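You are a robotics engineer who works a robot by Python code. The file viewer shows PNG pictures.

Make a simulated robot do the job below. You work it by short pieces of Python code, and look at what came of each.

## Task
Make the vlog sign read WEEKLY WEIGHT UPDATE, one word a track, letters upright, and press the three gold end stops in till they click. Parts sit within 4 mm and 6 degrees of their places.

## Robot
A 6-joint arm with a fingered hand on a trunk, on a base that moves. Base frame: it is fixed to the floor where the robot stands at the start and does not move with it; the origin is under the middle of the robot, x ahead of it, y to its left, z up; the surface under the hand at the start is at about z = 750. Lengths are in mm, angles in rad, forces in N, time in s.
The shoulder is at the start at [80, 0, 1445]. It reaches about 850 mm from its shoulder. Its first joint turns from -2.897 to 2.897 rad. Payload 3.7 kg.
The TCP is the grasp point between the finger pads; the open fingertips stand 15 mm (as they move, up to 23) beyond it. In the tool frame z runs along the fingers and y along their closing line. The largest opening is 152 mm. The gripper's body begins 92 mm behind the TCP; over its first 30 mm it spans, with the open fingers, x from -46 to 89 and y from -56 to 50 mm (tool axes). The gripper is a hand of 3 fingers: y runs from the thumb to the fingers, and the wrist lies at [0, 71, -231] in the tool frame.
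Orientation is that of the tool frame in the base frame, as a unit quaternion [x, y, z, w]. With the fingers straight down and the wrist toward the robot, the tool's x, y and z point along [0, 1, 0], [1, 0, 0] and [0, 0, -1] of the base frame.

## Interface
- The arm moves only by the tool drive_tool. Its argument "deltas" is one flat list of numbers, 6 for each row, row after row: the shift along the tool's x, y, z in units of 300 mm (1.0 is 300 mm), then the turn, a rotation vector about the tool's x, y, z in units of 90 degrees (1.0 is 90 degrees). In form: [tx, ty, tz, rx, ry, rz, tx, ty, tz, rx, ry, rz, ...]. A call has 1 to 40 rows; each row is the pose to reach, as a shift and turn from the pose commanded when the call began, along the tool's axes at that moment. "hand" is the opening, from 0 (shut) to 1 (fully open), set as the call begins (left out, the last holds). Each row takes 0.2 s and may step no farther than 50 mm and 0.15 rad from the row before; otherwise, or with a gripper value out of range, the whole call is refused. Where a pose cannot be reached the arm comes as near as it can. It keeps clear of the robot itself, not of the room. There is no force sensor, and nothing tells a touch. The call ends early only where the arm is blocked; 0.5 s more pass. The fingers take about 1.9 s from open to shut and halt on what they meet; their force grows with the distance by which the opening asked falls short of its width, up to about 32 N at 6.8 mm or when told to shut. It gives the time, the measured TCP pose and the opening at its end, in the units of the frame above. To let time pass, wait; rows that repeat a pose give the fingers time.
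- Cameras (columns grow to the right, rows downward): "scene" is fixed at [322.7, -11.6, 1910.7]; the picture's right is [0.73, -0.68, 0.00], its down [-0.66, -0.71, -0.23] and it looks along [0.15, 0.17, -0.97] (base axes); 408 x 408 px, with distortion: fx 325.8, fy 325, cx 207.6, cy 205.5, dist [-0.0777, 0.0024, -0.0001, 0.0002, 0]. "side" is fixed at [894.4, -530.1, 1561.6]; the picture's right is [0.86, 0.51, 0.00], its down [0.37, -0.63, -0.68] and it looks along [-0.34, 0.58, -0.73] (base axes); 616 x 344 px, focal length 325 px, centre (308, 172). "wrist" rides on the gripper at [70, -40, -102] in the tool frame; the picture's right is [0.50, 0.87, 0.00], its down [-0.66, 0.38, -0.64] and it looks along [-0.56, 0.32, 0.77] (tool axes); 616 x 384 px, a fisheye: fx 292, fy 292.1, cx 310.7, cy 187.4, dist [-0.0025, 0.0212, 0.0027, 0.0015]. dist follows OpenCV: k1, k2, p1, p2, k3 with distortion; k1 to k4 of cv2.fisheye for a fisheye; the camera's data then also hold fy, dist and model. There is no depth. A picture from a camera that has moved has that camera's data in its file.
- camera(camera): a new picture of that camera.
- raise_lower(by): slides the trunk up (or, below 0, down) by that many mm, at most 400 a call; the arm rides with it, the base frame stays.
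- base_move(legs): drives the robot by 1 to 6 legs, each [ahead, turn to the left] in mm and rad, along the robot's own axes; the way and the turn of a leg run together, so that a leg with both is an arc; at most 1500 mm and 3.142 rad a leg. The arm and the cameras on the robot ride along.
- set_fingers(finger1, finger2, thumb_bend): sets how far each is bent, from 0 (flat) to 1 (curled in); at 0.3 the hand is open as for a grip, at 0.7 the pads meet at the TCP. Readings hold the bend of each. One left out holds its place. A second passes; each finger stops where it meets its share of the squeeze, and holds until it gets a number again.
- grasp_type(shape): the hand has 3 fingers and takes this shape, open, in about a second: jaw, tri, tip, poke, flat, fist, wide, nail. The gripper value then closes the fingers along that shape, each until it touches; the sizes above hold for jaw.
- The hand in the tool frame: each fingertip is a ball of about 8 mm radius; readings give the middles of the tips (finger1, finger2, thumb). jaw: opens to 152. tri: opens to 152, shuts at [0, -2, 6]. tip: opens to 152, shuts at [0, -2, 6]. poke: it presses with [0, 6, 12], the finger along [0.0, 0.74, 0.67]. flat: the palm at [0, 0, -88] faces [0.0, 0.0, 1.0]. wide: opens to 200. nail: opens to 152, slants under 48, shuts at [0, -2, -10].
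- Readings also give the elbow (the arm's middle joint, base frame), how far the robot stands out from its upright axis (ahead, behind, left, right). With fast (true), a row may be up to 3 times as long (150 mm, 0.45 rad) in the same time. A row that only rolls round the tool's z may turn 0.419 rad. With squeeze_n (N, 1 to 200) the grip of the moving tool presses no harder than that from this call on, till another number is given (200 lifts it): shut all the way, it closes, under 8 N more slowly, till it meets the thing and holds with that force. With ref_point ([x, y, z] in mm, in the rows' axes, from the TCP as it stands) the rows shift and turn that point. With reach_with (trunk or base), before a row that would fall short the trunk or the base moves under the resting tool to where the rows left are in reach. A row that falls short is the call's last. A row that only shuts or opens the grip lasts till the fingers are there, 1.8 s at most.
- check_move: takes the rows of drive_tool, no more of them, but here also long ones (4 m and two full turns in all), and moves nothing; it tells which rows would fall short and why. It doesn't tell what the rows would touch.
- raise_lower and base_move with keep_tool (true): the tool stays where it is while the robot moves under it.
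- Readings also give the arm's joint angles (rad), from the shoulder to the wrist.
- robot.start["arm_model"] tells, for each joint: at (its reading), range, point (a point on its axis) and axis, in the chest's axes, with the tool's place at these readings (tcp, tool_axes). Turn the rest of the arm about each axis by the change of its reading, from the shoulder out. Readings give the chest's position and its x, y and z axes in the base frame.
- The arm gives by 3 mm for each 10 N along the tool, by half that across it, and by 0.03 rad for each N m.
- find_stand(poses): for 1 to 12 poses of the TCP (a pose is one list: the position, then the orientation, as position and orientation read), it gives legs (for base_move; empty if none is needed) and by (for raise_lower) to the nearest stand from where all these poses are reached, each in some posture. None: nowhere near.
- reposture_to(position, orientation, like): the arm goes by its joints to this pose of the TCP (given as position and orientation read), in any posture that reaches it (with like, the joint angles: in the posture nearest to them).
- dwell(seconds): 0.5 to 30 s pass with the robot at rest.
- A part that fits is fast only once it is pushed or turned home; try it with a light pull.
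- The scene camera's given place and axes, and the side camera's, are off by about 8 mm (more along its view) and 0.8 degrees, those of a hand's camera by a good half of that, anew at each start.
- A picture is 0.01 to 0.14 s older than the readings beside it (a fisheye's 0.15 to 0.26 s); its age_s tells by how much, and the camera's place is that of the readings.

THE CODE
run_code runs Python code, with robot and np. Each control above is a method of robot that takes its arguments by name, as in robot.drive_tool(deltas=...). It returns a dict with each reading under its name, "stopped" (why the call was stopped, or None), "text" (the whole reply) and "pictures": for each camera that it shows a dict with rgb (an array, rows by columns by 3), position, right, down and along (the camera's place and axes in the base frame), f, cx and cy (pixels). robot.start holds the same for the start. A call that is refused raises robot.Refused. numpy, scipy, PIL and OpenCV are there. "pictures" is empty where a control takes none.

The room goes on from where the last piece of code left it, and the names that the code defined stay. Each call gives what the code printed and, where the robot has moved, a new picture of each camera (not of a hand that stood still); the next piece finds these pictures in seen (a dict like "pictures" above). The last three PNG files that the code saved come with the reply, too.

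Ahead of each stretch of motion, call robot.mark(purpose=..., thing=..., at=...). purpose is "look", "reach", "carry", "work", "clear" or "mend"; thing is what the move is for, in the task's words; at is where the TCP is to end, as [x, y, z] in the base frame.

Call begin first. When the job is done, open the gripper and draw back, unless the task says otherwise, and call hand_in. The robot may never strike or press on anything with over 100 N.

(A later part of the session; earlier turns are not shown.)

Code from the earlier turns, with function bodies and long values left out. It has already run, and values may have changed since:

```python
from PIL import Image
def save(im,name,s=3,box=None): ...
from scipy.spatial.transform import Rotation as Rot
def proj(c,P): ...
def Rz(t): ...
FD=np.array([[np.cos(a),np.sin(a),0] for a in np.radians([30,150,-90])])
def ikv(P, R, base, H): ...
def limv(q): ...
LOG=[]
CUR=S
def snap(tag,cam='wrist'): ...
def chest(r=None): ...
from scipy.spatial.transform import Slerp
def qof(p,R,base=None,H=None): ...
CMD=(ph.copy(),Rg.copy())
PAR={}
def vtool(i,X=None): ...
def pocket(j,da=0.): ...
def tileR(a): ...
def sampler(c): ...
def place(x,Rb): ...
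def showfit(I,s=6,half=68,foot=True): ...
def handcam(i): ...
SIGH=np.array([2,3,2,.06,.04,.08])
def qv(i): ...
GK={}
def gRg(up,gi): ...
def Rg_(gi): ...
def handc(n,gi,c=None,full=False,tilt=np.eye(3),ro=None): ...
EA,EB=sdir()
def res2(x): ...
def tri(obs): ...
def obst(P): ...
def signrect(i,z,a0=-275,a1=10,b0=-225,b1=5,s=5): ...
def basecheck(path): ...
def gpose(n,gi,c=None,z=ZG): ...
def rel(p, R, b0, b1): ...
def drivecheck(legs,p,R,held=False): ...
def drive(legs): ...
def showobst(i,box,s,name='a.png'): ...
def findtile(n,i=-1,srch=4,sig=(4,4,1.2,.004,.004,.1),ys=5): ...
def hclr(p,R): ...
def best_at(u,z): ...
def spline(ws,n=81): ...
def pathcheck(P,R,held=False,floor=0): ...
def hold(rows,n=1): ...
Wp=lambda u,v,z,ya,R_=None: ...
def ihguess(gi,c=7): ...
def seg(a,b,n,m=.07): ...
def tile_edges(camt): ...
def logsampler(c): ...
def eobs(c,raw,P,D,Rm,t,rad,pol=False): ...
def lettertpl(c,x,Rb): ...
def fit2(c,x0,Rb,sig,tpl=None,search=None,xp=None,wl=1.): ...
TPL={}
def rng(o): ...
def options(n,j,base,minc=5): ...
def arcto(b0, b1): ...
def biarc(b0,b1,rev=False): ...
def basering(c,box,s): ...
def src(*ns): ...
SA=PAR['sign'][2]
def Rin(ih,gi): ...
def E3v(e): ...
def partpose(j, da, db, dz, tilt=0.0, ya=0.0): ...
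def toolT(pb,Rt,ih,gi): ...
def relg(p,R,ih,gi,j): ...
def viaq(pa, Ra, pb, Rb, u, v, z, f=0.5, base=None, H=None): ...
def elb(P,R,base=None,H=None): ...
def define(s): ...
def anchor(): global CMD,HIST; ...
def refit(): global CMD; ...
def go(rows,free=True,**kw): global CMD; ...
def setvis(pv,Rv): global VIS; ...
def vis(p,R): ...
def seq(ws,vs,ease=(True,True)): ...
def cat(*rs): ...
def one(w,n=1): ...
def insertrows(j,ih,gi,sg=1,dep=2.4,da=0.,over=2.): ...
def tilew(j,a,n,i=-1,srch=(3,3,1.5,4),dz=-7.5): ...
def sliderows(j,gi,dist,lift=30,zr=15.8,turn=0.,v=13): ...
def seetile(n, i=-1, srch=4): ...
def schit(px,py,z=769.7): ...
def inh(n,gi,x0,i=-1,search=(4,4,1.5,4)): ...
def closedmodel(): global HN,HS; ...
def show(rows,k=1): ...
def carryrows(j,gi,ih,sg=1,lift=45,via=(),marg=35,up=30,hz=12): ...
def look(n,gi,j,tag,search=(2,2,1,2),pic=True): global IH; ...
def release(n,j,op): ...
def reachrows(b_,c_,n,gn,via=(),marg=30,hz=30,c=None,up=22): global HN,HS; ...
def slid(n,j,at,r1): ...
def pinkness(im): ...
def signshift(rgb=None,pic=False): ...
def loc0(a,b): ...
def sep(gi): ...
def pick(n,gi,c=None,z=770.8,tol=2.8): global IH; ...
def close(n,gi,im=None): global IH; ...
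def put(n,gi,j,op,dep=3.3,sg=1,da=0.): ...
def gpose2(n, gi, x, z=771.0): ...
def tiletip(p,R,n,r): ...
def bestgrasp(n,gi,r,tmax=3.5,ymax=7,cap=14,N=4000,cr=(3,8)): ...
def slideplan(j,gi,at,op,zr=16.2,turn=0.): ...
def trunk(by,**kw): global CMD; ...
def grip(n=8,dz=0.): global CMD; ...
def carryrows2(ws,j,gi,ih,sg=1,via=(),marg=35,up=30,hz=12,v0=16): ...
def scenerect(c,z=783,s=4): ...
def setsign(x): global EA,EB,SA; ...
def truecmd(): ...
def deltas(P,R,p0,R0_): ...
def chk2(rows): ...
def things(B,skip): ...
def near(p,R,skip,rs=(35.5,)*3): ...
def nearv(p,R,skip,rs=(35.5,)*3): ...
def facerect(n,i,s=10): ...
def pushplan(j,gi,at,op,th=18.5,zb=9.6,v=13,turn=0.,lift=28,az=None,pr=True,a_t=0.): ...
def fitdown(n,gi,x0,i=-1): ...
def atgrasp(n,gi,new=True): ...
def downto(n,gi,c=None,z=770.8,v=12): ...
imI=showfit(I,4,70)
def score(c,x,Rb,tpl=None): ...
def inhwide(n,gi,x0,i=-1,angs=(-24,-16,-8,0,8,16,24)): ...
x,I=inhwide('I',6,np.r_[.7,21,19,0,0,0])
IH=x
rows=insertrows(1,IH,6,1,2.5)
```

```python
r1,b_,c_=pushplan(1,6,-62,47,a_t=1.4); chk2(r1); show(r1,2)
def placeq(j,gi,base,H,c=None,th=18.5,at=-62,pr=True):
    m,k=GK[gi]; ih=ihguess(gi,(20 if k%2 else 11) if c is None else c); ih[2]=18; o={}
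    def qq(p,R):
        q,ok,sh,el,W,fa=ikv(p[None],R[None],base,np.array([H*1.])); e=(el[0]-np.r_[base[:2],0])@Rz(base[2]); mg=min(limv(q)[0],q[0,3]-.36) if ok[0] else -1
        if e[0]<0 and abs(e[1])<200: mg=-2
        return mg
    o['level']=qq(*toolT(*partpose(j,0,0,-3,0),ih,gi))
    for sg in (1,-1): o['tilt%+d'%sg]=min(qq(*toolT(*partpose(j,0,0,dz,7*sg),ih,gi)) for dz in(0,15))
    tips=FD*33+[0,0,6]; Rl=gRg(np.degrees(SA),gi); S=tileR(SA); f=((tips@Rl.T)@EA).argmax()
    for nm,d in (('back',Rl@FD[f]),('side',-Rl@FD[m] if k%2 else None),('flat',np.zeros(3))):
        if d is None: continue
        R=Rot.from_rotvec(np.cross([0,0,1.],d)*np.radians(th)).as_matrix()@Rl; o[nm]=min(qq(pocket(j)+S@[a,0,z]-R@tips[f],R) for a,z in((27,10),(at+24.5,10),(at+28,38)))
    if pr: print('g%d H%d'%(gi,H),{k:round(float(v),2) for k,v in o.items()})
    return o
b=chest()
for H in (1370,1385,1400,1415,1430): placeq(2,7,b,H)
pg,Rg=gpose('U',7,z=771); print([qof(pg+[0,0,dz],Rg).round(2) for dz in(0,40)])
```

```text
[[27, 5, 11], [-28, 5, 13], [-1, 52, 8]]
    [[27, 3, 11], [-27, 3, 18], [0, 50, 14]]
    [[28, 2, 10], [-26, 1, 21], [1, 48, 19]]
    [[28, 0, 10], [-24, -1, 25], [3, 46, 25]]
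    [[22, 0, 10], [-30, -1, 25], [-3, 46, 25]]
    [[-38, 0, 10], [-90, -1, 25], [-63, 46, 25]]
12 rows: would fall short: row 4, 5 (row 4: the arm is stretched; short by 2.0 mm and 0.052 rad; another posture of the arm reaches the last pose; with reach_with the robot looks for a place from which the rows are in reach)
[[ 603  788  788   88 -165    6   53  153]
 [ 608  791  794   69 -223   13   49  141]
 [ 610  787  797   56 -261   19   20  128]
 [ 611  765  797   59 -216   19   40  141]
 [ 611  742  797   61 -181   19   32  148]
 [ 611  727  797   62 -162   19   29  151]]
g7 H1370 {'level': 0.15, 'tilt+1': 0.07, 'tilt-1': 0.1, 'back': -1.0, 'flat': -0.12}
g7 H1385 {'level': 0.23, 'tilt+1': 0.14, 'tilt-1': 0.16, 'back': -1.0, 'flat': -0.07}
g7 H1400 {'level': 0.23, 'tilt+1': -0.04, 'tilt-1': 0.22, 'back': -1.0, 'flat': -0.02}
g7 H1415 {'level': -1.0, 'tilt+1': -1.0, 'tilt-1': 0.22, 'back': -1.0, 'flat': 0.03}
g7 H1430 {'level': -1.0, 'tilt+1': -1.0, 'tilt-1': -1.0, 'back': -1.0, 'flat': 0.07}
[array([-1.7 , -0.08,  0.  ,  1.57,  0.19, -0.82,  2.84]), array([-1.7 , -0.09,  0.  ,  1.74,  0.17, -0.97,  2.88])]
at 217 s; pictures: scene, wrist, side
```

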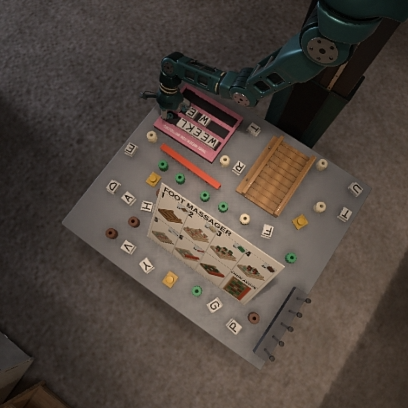

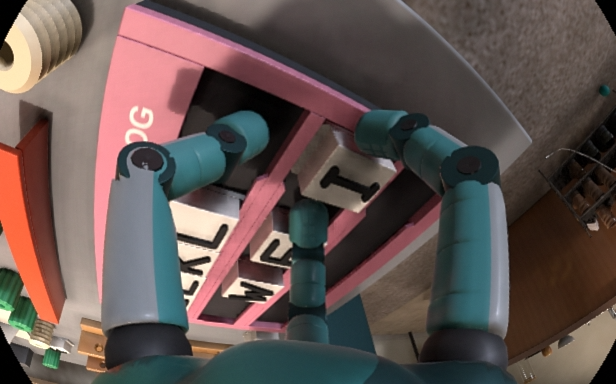

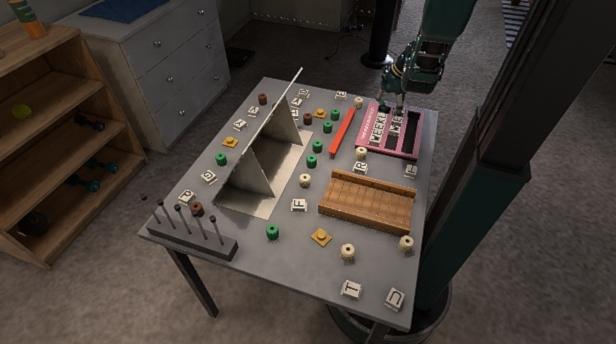

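```python
def pushq(j,gi,base,H,az,th,at=-60):
    tips=FD*32.5+[0,0,6]; Rl=gRg(np.degrees(SA),gi); S=tileR(SA); f=((tips@Rl.T)@EA).argmax(); d=S@[np.cos(np.radians(az)),np.sin(np.radians(az)),0]
    R=Rot.from_rotvec(np.cross([0,0,1.],d)*np.radians(th)).as_matrix()@Rl; P=np.array([pocket(j)+S@[a,0,z]-R@tips[f] for a,z in((35,10),(at+24.5,10),(at+28,30))])
    q,ok,*_=ikv(P,np.array([R]*3),base,np.full(3,H*1.)); print(az,th,ok,np.minimum(limv(q),q[:,3]-.3).round(2),((P[1]+tips@R.T-pocket(j))@S).round(0).tolist())
for az,th in [(-60,18),(-60,9),(-60,4),(-120,3),(-150,2),(0,0),(60,5),(90,2)]: pushq(2,7,b,1400,az,th)
r1,b_,c_=pushplan(1,6,-62,47,a_t=1.4,az=-90); chk2(r1)
r2,pg=reachrows(b_,c_,'U',7,via=[(450,385,860)],hz=40,up=25); show(r2,3); chk2(cat(r1,r2))
```

```text
-60 18 [False  True  True] [-0.06  0.04 -0.05] [[-35.0, 0.0, 10.0], [-84.0, -28.0, 10.0], [-83.0, 26.0, 25.0]]
-60 9 [False  True  True] [-0.06  0.03 -0.04] [[-35.0, 0.0, 10.0], [-84.0, -28.0, 10.0], [-84.0, 28.0, 18.0]]
-60 4 [ True  True  True] [ 0.2   0.05 -0.02] [[-35.0, 0.0, 10.0], [-84.0, -28.0, 10.0], [-84.0, 28.0, 13.0]]
-120 3 [ True  True  True] [0.26 0.08 0.01] [[-35.0, 0.0, 10.0], [-84.0, -28.0, 7.0], [-84.0, 28.0, 10.0]]
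-150 2 [ True  True  True] [0.26 0.09 0.02] [[-35.0, 0.0, 10.0], [-84.0, -28.0, 8.0], [-84.0, 28.0, 9.0]]
0 0 [ True  True  True] [0.27 0.08 0.01] [[-35.0, 0.0, 10.0], [-84.0, -28.0, 10.0], [-84.0, 28.0, 10.0]]
60 5 [ True  True  True] [0.28 0.08 0.01] [[-35.0, 0.0, 10.0], [-84.0, -28.0, 14.0], [-84.0, 28.0, 10.0]]
90 2 [ True  True  True] [0.27 0.09 0.02] [[-35.0, 0.0, 10.0], [-84.0, -28.0, 11.0], [-84.0, 28.0, 9.0]]
    [[27, 5, 11], [-28, 4, 10], [-1, 52, 8]]
    [[27, 3, 11], [-27, 3, 10], [0, 50, 14]]
    [[28, 2, 10], [-27, 1, 10], [0, 48, 19]]
    [[28, 0, 10], [-26, 0, 10], [1, 45, 25]]
    [[22, 0, 10], [-32, 0, 10], [-5, 45, 25]]
    [[-38, 0, 10], [-92, 0, 10], [-65, 45, 25]]
12 rows: every row is in reach
transit: clearance [18. 35. 40. 40. 32. 30. 30. 30. 34. 39. 39.] min 18 max tilt 18 z [820. 839. 841. 842. 840. 836.] q6 1.38>2.90 lim 0.09
at grasp: 
[[612 726 807  57 -97  18  29 133]
 [579 654 837  78 -36  10  12 146]
 [532 532 840  63  39   4  11 157]
 [503 405 842  17  30  12  23 188]
 [525 274 842  14 -21  14  41 222]
 [605 167 840  43 -63   8  44 256]
 [700  74 836  81 -16   2  14 286]
 [724  53 811  80   3   0  12 288]]
35 rows: every row is in reach
at 217 s; pictures: scene, wrist, side
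```

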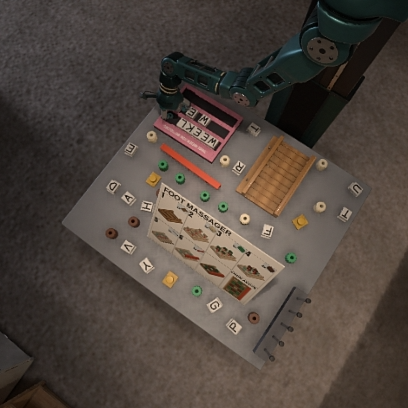

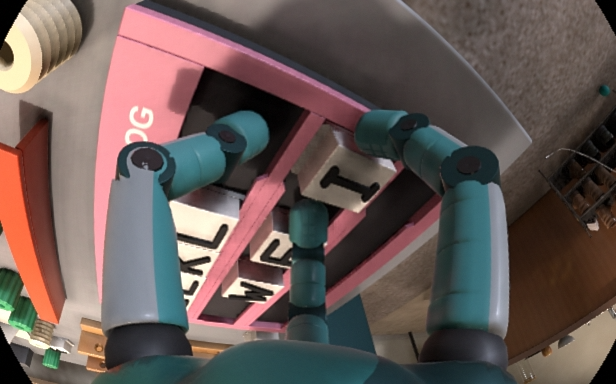

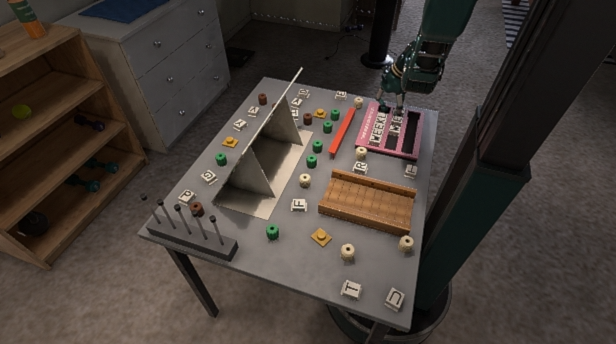

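```python
signshift()
if slid('I',1,-60,r1):
    robot.mark(purpose='reach',thing='letter U',at=[float(x) for x in pg])
    r=go(r2,hand=55/152); c=snap('Uhov'); x,I=seetile('U'); Image.fromarray(showfit(I,5,60)).save('b.png')
    print(near(*gpose('U',7,z=770.8),'U'),r['fingertips'],qof(*gpose('U',7,z=770.8))); sh_=signshift()
```

```text
sign shift since start: along -4.5 across 2.7 turn 0.90 deg
t 219.4 stop None p [688.9 476.4 792. ] yaw 11.65 tilt 18.16 grip 46.5 H 1400.0 q [ 1.799  0.202  0.     1.18   0.976 -1.682  1.279]
  off the aim [ 1.2  1.  -0.1] now off command [ 1.2  1.  -0.1] [ 0.23 -0.13 -0.03]
[[28.0, 16.2, 6.8], [-26.4, 16.4, 5.7], [0.4, -31.7, 5.7]]
view 71 402 pts rms 0.20 corr [-0.242  0.057 -0.947 -0.001  0.002  0.003] sd [0.04  0.054 0.055]
I in track: along -60.9 across 0.5 z -6.6 rot [2.3 0.  0.6] (86, 76) (0.42, 0.22)
t 224.3 stop None p [ 923.5 -161.6  810.1] yaw 119.91 tilt 0.11 grip 54.4 H 1400.0 q [-1.695 -0.098  0.     1.744  0.171 -0.967  2.878]
  off the aim [ 0.1  0.9 -0.9] now off command [ 0.1  0.8 -0.8] [ 0.02 -0.12 -0.1 ]
U at [ 932.123 -163.398  751.245] up 268.3 moved [ 1.723 -0.898] [22 22 17 18] rms 0.19
   all edges [ 932.113 -163.565  751.36 ] up 268.2 (108, 0) (0.16, 0)
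 [[31.2, 17.6, 5.9], [-30.9, 18.6, 6.0], [0.3, -36.3, 6.1]] [-1.711 -0.075  0.     1.567  0.151 -0.807  2.905]
sign shift since start: along -4.1 across 2.6 turn 0.78 deg
at 224 s; pictures: scene, wrist, side, c.png, b.png
```

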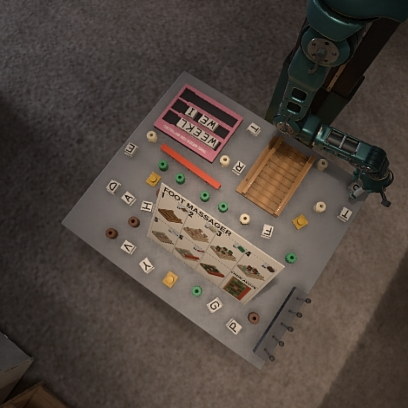

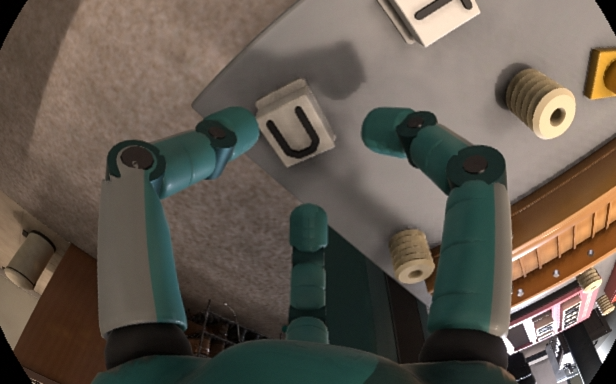

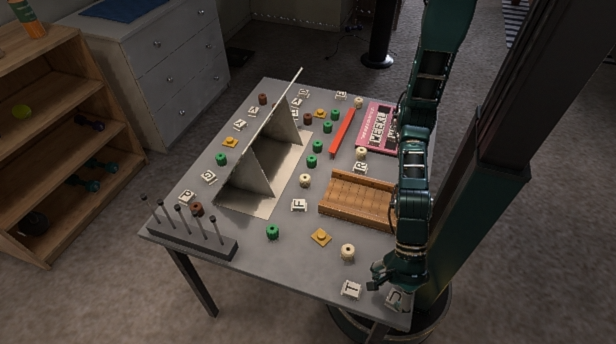

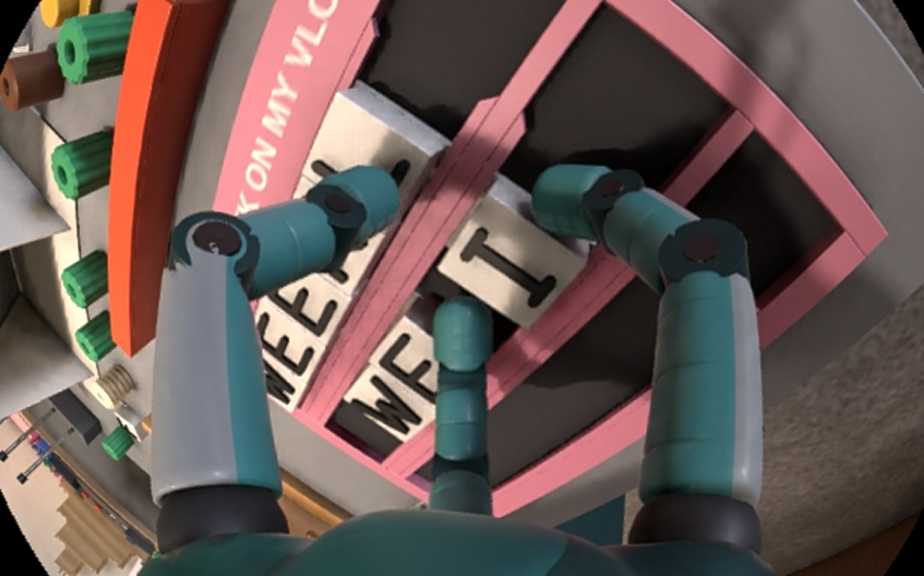

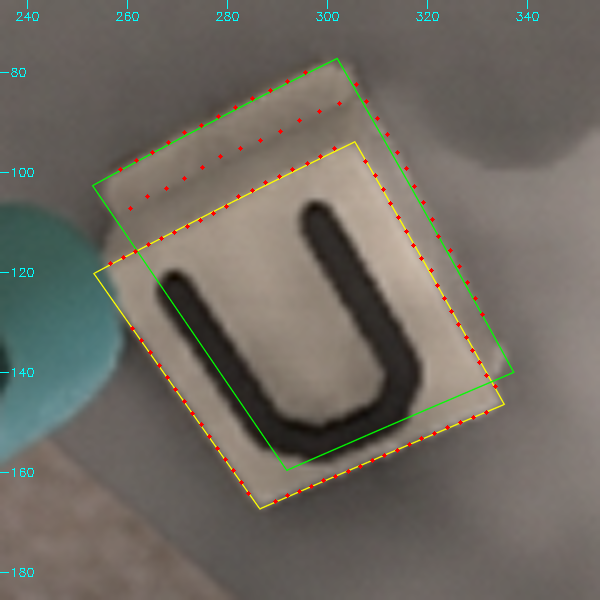

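```python
if pick('U',7):
    rows=carryrows(2,7,IH,sg=-1,lift=45,via=[(450,385,860)],up=22); show(rows,3); chk2(rows)
```

```text
t 225.4 stop None p [ 926.  -163.1  771.1] yaw 118.13 tilt 0.34 grip 54.4 H 1400.0 q [-1.714 -0.077  0.     1.569  0.143 -0.805  2.909]
  off the aim [1.  0.8 0.4] now off command [1.  0.7 0.3] [-0.    0.14 -0.15]
in hand frame [-5.668 -3.245 22.116] [-0.1 -0.5 -0.1] expected [-4.78  -3.274 19.243] (97, 0) (0.2, 0) 120
OFF [0.394 0.255 2.616]
at 225 s; pictures: scene, wrist, side, b.png
```

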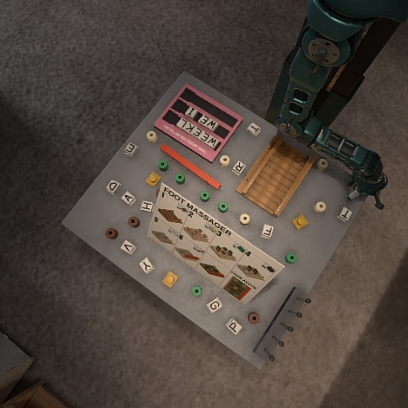

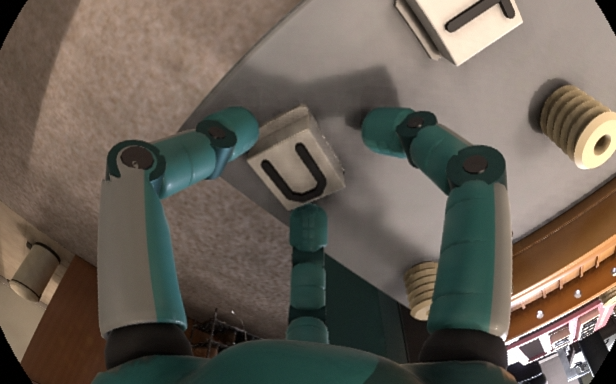

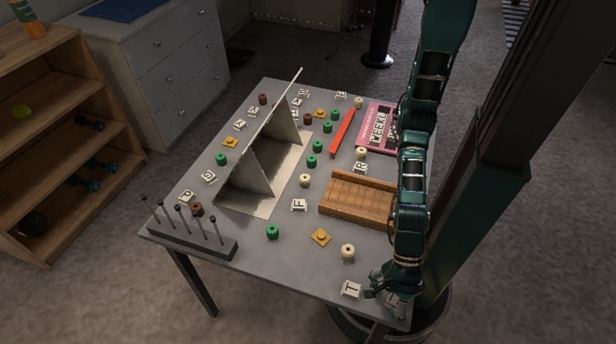

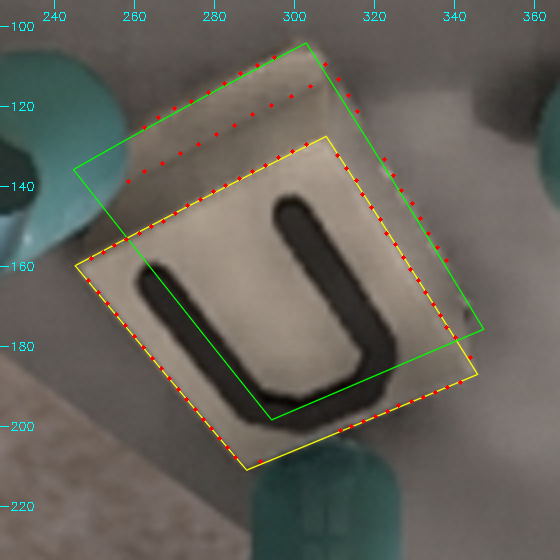

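```python
def pick(n,gi,c=None,z=770.6,tol=2.8):
    x,I=downto(n,gi,c,z); im=showfit(I,4,70); m,k=GK[gi]; e=x[:3]-ihguess(gi,(7 if k%2==0 else 6) if c is None else c)[:3]
    if np.abs(e[:2]).max()>tol or not -2.5<e[2]<4 or abs(CUR['position'][2]-770.5)>2 or CUR['stopped']: print('OFF',e); Image.fromarray(im).save('b.png'); return False
    return close(n,gi,im)
if close('U',7):
    rows=carryrows(2,7,IH,sg=-1,lift=45,via=[(450,385,860)],up=22); show(rows,3); chk2(rows)
```

```text
t 226.5 stop None p [ 925.9 -162.9  771.5] yaw 118.13 tilt 0.34 grip 38.2 H 1400.0 q [-1.714 -0.079  0.     1.571  0.145 -0.806  2.909]
  off the aim [0.9 0.9 0.7] now off command [0.9 0.9 0.7] [-0.    0.14 -0.15]
tips [[18.2, 10.4, 5.8], [-27.9, 15.6, 5.9], [0.1, -30.1, 7.1]] [0.63, 0.57, 0.59]
  waiting [[9.6, 4.9, 7.3], [-27.9, 15.6, 5.9], [0.1, -30.1, 7.1]] sep 53.6
  waiting [[4.5, 3.1, 4.6], [-26.6, 15.3, 6.4], [-0.3, -28.2, 6.4]] sep 50.8
held: [-14.442  -8.172  17.78 ] [-1.4  1.8  0.7] (49, 120) (0.26, 0.26)
transit: clearance [13. 33. 41. 37. 37. 35. 39. 37. 35. 35. 17.] min 13 max tilt 17 z [816. 852. 858. 849. 841. 823.] q6 2.94>0.98 lim 0.05
[[ 725   52  784   79    7    0    8  292]
 [ 701   74  824   81  -16    2   11  289]
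 [ 613  167  849   47  -65    8   38  262]
 [ 537  273  858   14  -28   16   35  228]
 [ 509  400  856   16   18   15   15  192]
 [ 524  530  848   58   27   12    6  156]
 [ 561  656  841   92  -39   10    6  137]
 [ 629  768  840   84 -155    7    6  120]
 [ 682  808  812   60 -224    7   22   95]]
27 rows: every row is in reach
at 228 s; pictures: scene, wrist, side, b.png
```

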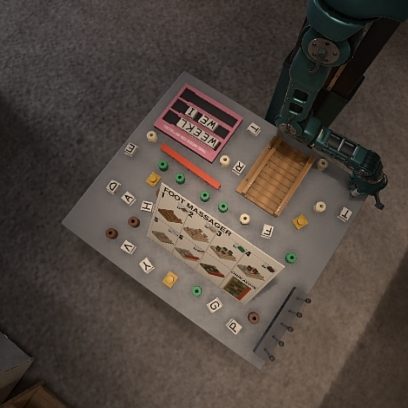

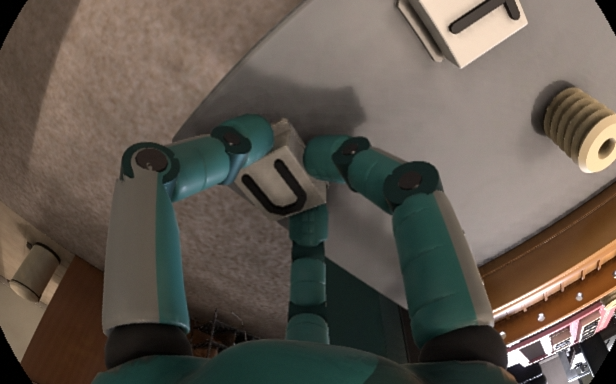

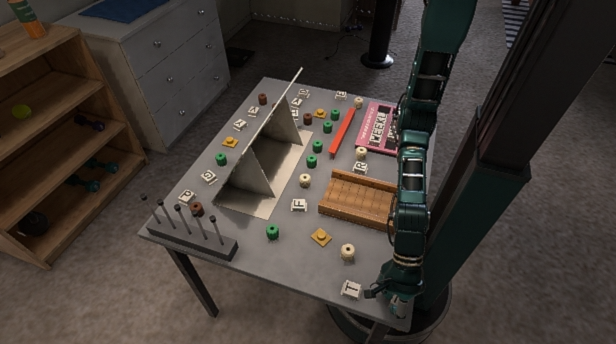

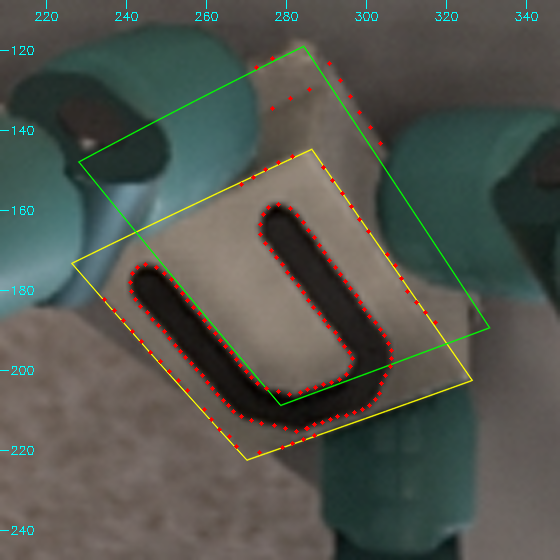

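```python
for H in (1385,1400): placeq(2,7,b,H,c=18)
for dz,t in [(0,-7),(-3,0)]:
    print(qof(*toolT(*partpose(2,-1,0,dz,t),IH,7)))
```

```text
g7 H1385 {'level': 0.26, 'tilt+1': 0.13, 'tilt-1': 0.18, 'back': -1.0, 'flat': -0.07}
g7 H1400 {'level': 0.11, 'tilt+1': -1.0, 'tilt-1': 0.25, 'back': -1.0, 'flat': -0.02}
[ 1.658  0.682  0.     0.492  0.433 -1.631  0.884]
None
at 228 s; pictures: none, as the robot has not moved
```

```python
for H in (1388,1384,1380): print(H,[None if q is None else q.round(2) for q in [qof(*toolT(*partpose(2,-1,0,dz,t),IH,7),H=H) for dz,t in [(12,-7),(-3,0)]]]); pushq(2,7,b,H,0,0,-56)
rows=carryrows(2,7,IH,sg=-1,lift=45,via=[(450,385,860)],up=14,hz=29); rows=(rows[0][:-1],rows[1][:-1]); show(rows,4)
if chk2(rows):
    robot.mark(purpose='carry',thing='letter U',at=[float(x) for x in pocket(2)+[0,0,15]])
    r=go(rows); r=trunk(-16); print(r['fingertips']); look('U',7,2,'hov',search=(4,4,1.5,4))
```

```text
1388 [array([ 1.66,  0.6 ,  0.  ,  0.75,  0.44, -1.79,  0.96]), array([ 1.72,  0.71,  0.  ,  0.45,  0.51, -1.68,  0.79])]
0 0 [ True  True  True] [ 0.2   0.04 -0.02] [[-32.0, 0.0, 10.0], [-80.0, -28.0, 10.0], [-80.0, 28.0, 10.0]]
1384 [array([ 1.66,  0.59,  0.  ,  0.78,  0.45, -1.81,  0.97]), array([ 1.72,  0.68,  0.  ,  0.52,  0.51, -1.72,  0.81])]
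0 0 [ True  True  True] [ 0.18  0.03 -0.04] [[-32.0, 0.0, 10.0], [-80.0, -28.0, 10.0], [-80.0, 28.0, 10.0]]
1380 [array([ 1.66,  0.59,  0.  ,  0.81,  0.45, -1.83,  0.98]), array([ 1.72,  0.67,  0.  ,  0.57,  0.52, -1.75,  0.83])]
0 0 [ True  True  True] [ 0.16  0.01 -0.05] [[-32.0, 0.0, 10.0], [-80.0, -28.0, 10.0], [-80.0, 28.0, 10.0]]
transit: clearance [13. 33. 41. 37. 37. 35. 38. 37. 35. 39. 26.] min 13 max tilt 17 z [816. 852. 858. 849. 841. 832.] q6 2.94>1.00 lim 0.05
[[ 725   52  785   79    7    0    8  292]
 [ 670  106  835   76  -42    4   18  282]
 [ 556  241  857   17  -43   14   44  237]
 [ 510  410  856   17   21   15   13  188]
 [ 538  585  845   77    5   11    5  146]
 [ 609  747  845   90 -126    8    5  126]
 [ 682  808  818   60 -221    7   19   97]]
25 rows: every row is in reach
t 233.1 stop None p [741.3 571.3 819.8] yaw 42.32 tilt 6.97 grip 30.0 H 1400.0 q [ 1.663  0.602  0.     0.775  0.447 -1.815  0.969]
  off the aim [1.2 0.3 1.8] now off command [1.  0.3 1.7] [ 0.02  0.11 -0.22]
t 234.0 stop None p [740.6 571.6 802.5] yaw 42.32 tilt 6.97 grip 29.9 H 1383.1 q [ 1.662  0.597  0.     0.785  0.449 -1.82   0.974]
  off the aim [0.3 0.6 0.4]
[[4.0, 2.0, 5.3], [-25.2, 15.6, 5.2], [0.0, -27.0, 5.6]]
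view 75 209 pts rms 0.25 corr [ 0.787 -1.52  -0.621 -0.002  0.004  0.001] sd [0.092 0.07  0.181]
held: [-14.042  -8.84   17.74 ] [-1.6  3.1  0.6] (46, 120) (0.18, 0.29)
part vs pocket: along -1.64 across -2.13 above rim 13.00 | rot about along -6.2 across -1.1 yaw 0.1 | TCP above rim 30.0
at 234 s; pictures: scene, wrist, side, b.png
```

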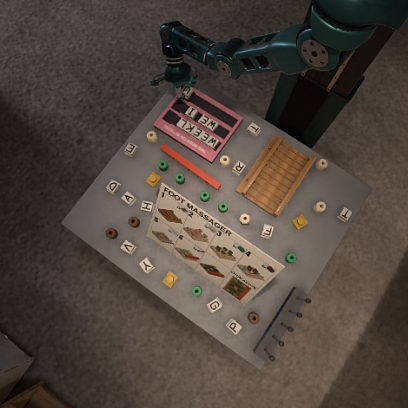

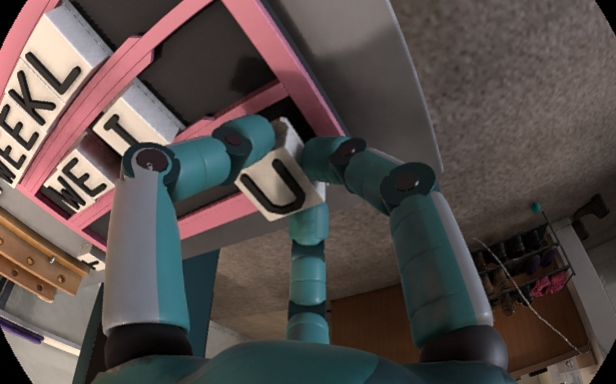

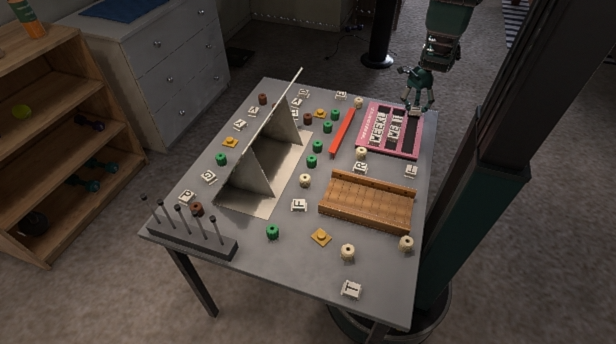

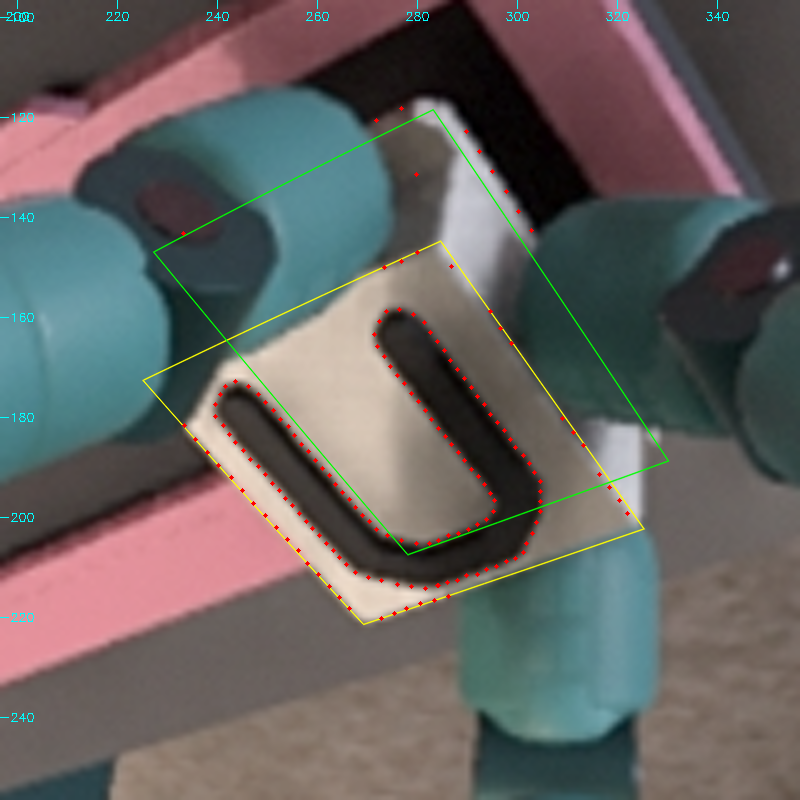

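```python
rows=insertrows(2,IH,7,-1,2.8,-1.); show(rows,3)
if chk2(rows): xt=put('U',7,2,49,dep=2.8,sg=-1,da=-1.)
```

```text
[[ 682  809  797   61 -226    8   22   96]
 [ 681  809  789   61 -237    8   29   94]
 [ 679  809  787   54 -243    5   30   89]
 [ 681  809  786   45 -254    3   33   81]]
10 rows: every row is in reach
t 236.1 stop None p [739.4 570.1 787. ] yaw 42.52 tilt 3.65 grip 30.4 H 1383.2 q [ 1.709  0.759  0.     0.367  0.501 -1.663  0.801]
  off the aim [ 0.3 -1.7  0.8] now off command [ 0.3 -1.7  0.8] [-0.26 -0.04  0.14]
[[4.0, 2.0, 5.3], [-24.7, 15.0, 5.3], [0.0, -27.0, 5.6]]
view 76 213 pts rms 0.24 corr [ 1.098 -1.506 -0.231  0.     0.001  0.   ] sd [0.073 0.072 0.128]
held: [-14.1    -8.626  17.53 ] [-2.2  3.   0.6] (48, 119) (0.22, 0.29)
part vs pocket: along -2.20 across 0.57 above rim -1.54 | rot about along -0.9 across -0.0 yaw 0.3 | TCP above rim 14.9
t 237.8 stop None p [739.5 570.6 786.9] yaw 42.42 tilt 3.40 grip 54.5 H 1383.2 q [ 1.709  0.74   0.     0.41   0.503 -1.679  0.808]
  off the aim [ 0.4 -1.2  0.7] now off command [ 0.4 -1.2  0.7] [-0.01 -0.03  0.03]
[[29.2, 16.7, 5.3], [-33.3, 19.3, 6.4], [-0.1, -33.2, 5.5]]
view 77 225 pts rms 0.26 corr [ 1.681 -1.766 -0.839 -0.006 -0.     0.001] sd [0.073 0.061 0.123]
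U in track: along -1.5 across -0.2 z -6.5 rot [0.5 0.  0.3] (87, 120) (0.19, 0.29)
at 238 s; pictures: scene, wrist, side, b.png
```

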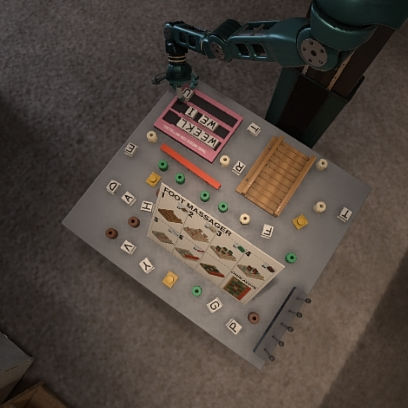

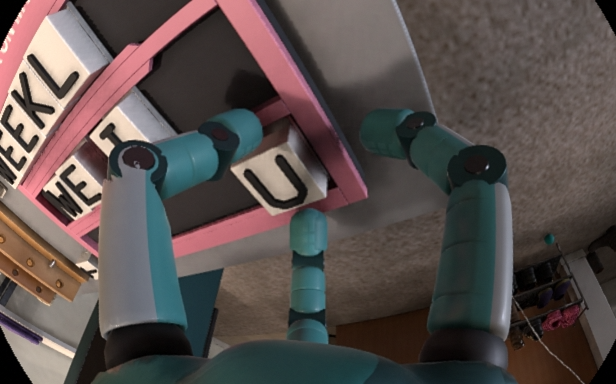

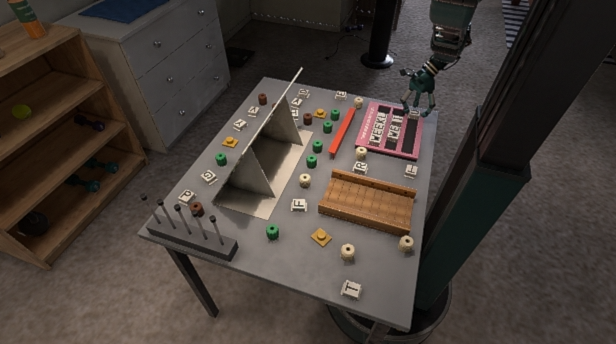

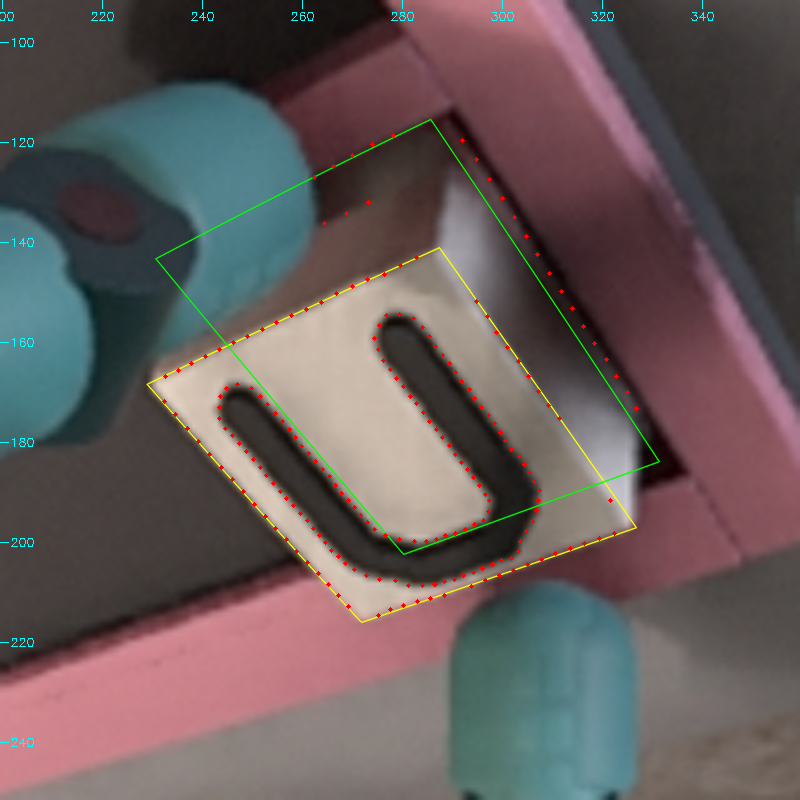

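```python
def pushplan(j,gi,at,op,th=18.5,zb=9.8,v=13,turn=0.,lift=28,az=None,pr=True,a_t=0.,b_t=0.):
    p0,R0=truecmd(); S=tileR(PAR['sign'][2]); tips=FD*(op/2+8)+[0,0,6]; Q=(p0+tips@R0.T-pocket(j))@S; f=Q[:,0].argmax(); a0,b0,z0=Q[f]
    Rl=Rz(np.radians(turn))@gRg(np.degrees(PAR['sign'][2]),gi); ax=np.cross([0,0,1.],Rl@FD[f] if az is None else S@[np.cos(np.radians(az)),np.sin(np.radians(az)),0]); R1=Rot.from_rotvec(ax*np.radians(th)).as_matrix()@Rl
    sl=Slerp([0,1],Rot.from_matrix([R0,R1])); ae=at+24.5; a1=a_t+27.
    def W(a,w,z):
        R=sl(w).as_matrix(); return vis(pocket(j)+S@[a,b0*(1-w)+b_t*w,z]-R@tips[f],R)
    nr=max(3 if a0-a1>10 else 1,int(np.ceil(Rot.from_matrix(R0.T@R1).magnitude()/.14))); A=[(a0+(a1-a0)*(k/nr)**1.8,k/nr,zb+(1.2 if k<nr else .2)) for k in range(1,nr+1)]
    m=int(np.ceil((a1-6-ae-4)/v)); A+=[(x,1,zb) for x in np.linspace(a1-6,ae+4,m+1)]+[(ae,1,zb),(ae,1,zb)]
    ws=[W(*x) for x in A]; rows=(np.array([w[0] for w in ws]),np.array([w[1] for w in ws])); D,pv,pc=VIS
    if pr: print('now',Q.round(0).astype(int).tolist())
    for w in ((ws[:nr+1]+ws[-1:]) if pr else []):
        Qs=((pv+D.T@(w[0]-pc))+tips@(D.T@w[1]).T-pocket(j))@S; print('   ',Qs.round(0).astype(int).tolist())
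    b_=ws[-1]; return rows,b_,(b_[0]+(VIS[0]@EA)*4+[0,0,lift],b_[1])
r1,b_,c_=pushplan(2,7,-57,49,th=0,zb=10.2,a_t=-1.5,b_t=-.6); show(r1,2); chk2(r1)
```

```text
now [[48, 1, 6], [0, -28, 10], [-1, 28, 9]]
    [[45, 0, 11], [-4, -28, 14], [-4, 28, 13]]
    [[37, 0, 11], [-12, -29, 13], [-12, 28, 12]]
    [[25, -1, 10], [-23, -29, 10], [-23, 28, 10]]
    [[20, -1, 10], [-29, -29, 10], [-29, 28, 10]]
    [[-33, -1, 10], [-81, -29, 10], [-81, 28, 10]]
[[ 681  806  791   47 -230    2   24   86]
 [ 682  786  788   50 -188    0   16   90]
 [ 682  768  788   52 -167    0   11   92]
 [ 682  744  788   55 -140    0    6   94]
 [ 683  728  787   57 -124    0    3   94]]
10 rows: every row is in reach
at 238 s; pictures: scene, wrist, side
```

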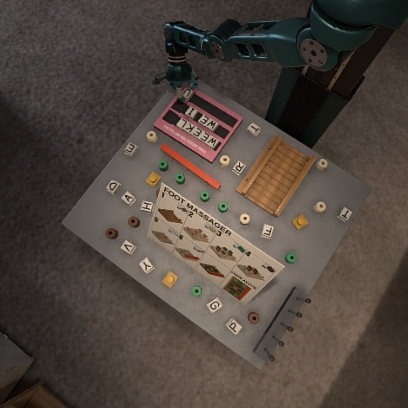

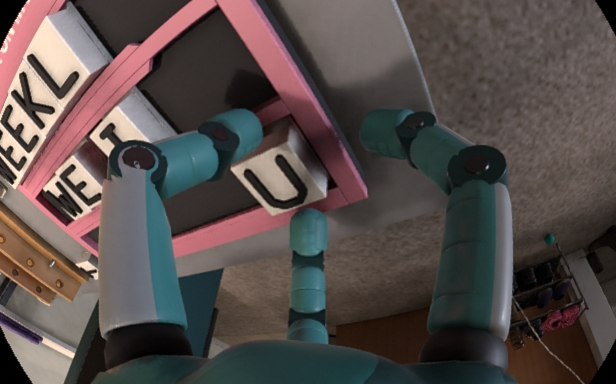

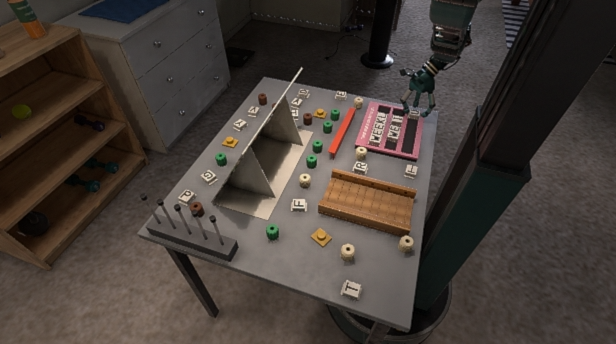

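```python
ok=slid('U',2,-55,r1); print(ok)
if ok:
    robot.mark(purpose='clear',thing='letter U',at=[float(x) for x in CMD[0]+[0,0,90]])
    r=go(one((CMD[0]+EA*4+[0,0,4],CMD[1])),free=False); r=trunk(88); signshift()
```

```text
t 240.1 stop None p [756.2 493.1 789. ] yaw 41.33 tilt 0.41 grip 49.5 H 1383.2 q [ 1.756  0.269  0.     1.265  0.55  -1.976  0.948]
  off the aim [0.1 0.4 1.5] now off command [0.1 0.4 1.5] [ 0.06  0.04 -0.28]
[[27.7, 15.5, 6.5], [-27.8, 16.5, 5.3], [-0.1, -33.2, 5.5]]
view 78 310 pts rms 0.32 corr [ 1.118 -0.069 -0.281  0.002 -0.002  0.001] sd [0.043 0.101 0.093]
U in track: along -55.4 across 0.4 z -6.6 rot [ 0.1 -0.1  2.1] (91, 120) (0.27, 0.23)
True
t 240.7 stop None p [756.1 496.3 792. ] yaw 41.48 tilt 0.36 grip 49.3 H 1383.2 q [ 1.756  0.279  0.     1.265  0.553 -1.986  0.955]
  off the aim [ 0.8 -0.4  0.5] now off command [ 0.8 -0.4  0.5] [ 0.01 -0.07 -0.13]
t 242.3 stop None p [756.7 496.  879.9] yaw 41.48 tilt 0.36 grip 49.3 H 1472.0 q [ 1.756  0.281  0.     1.262  0.552 -1.983  0.953]
  off the aim [ 1.4 -0.7  0.4]
sign shift since start: along -4.3 across 2.7 turn 0.82 deg
at 242 s; pictures: scene, wrist, side, c.png
```

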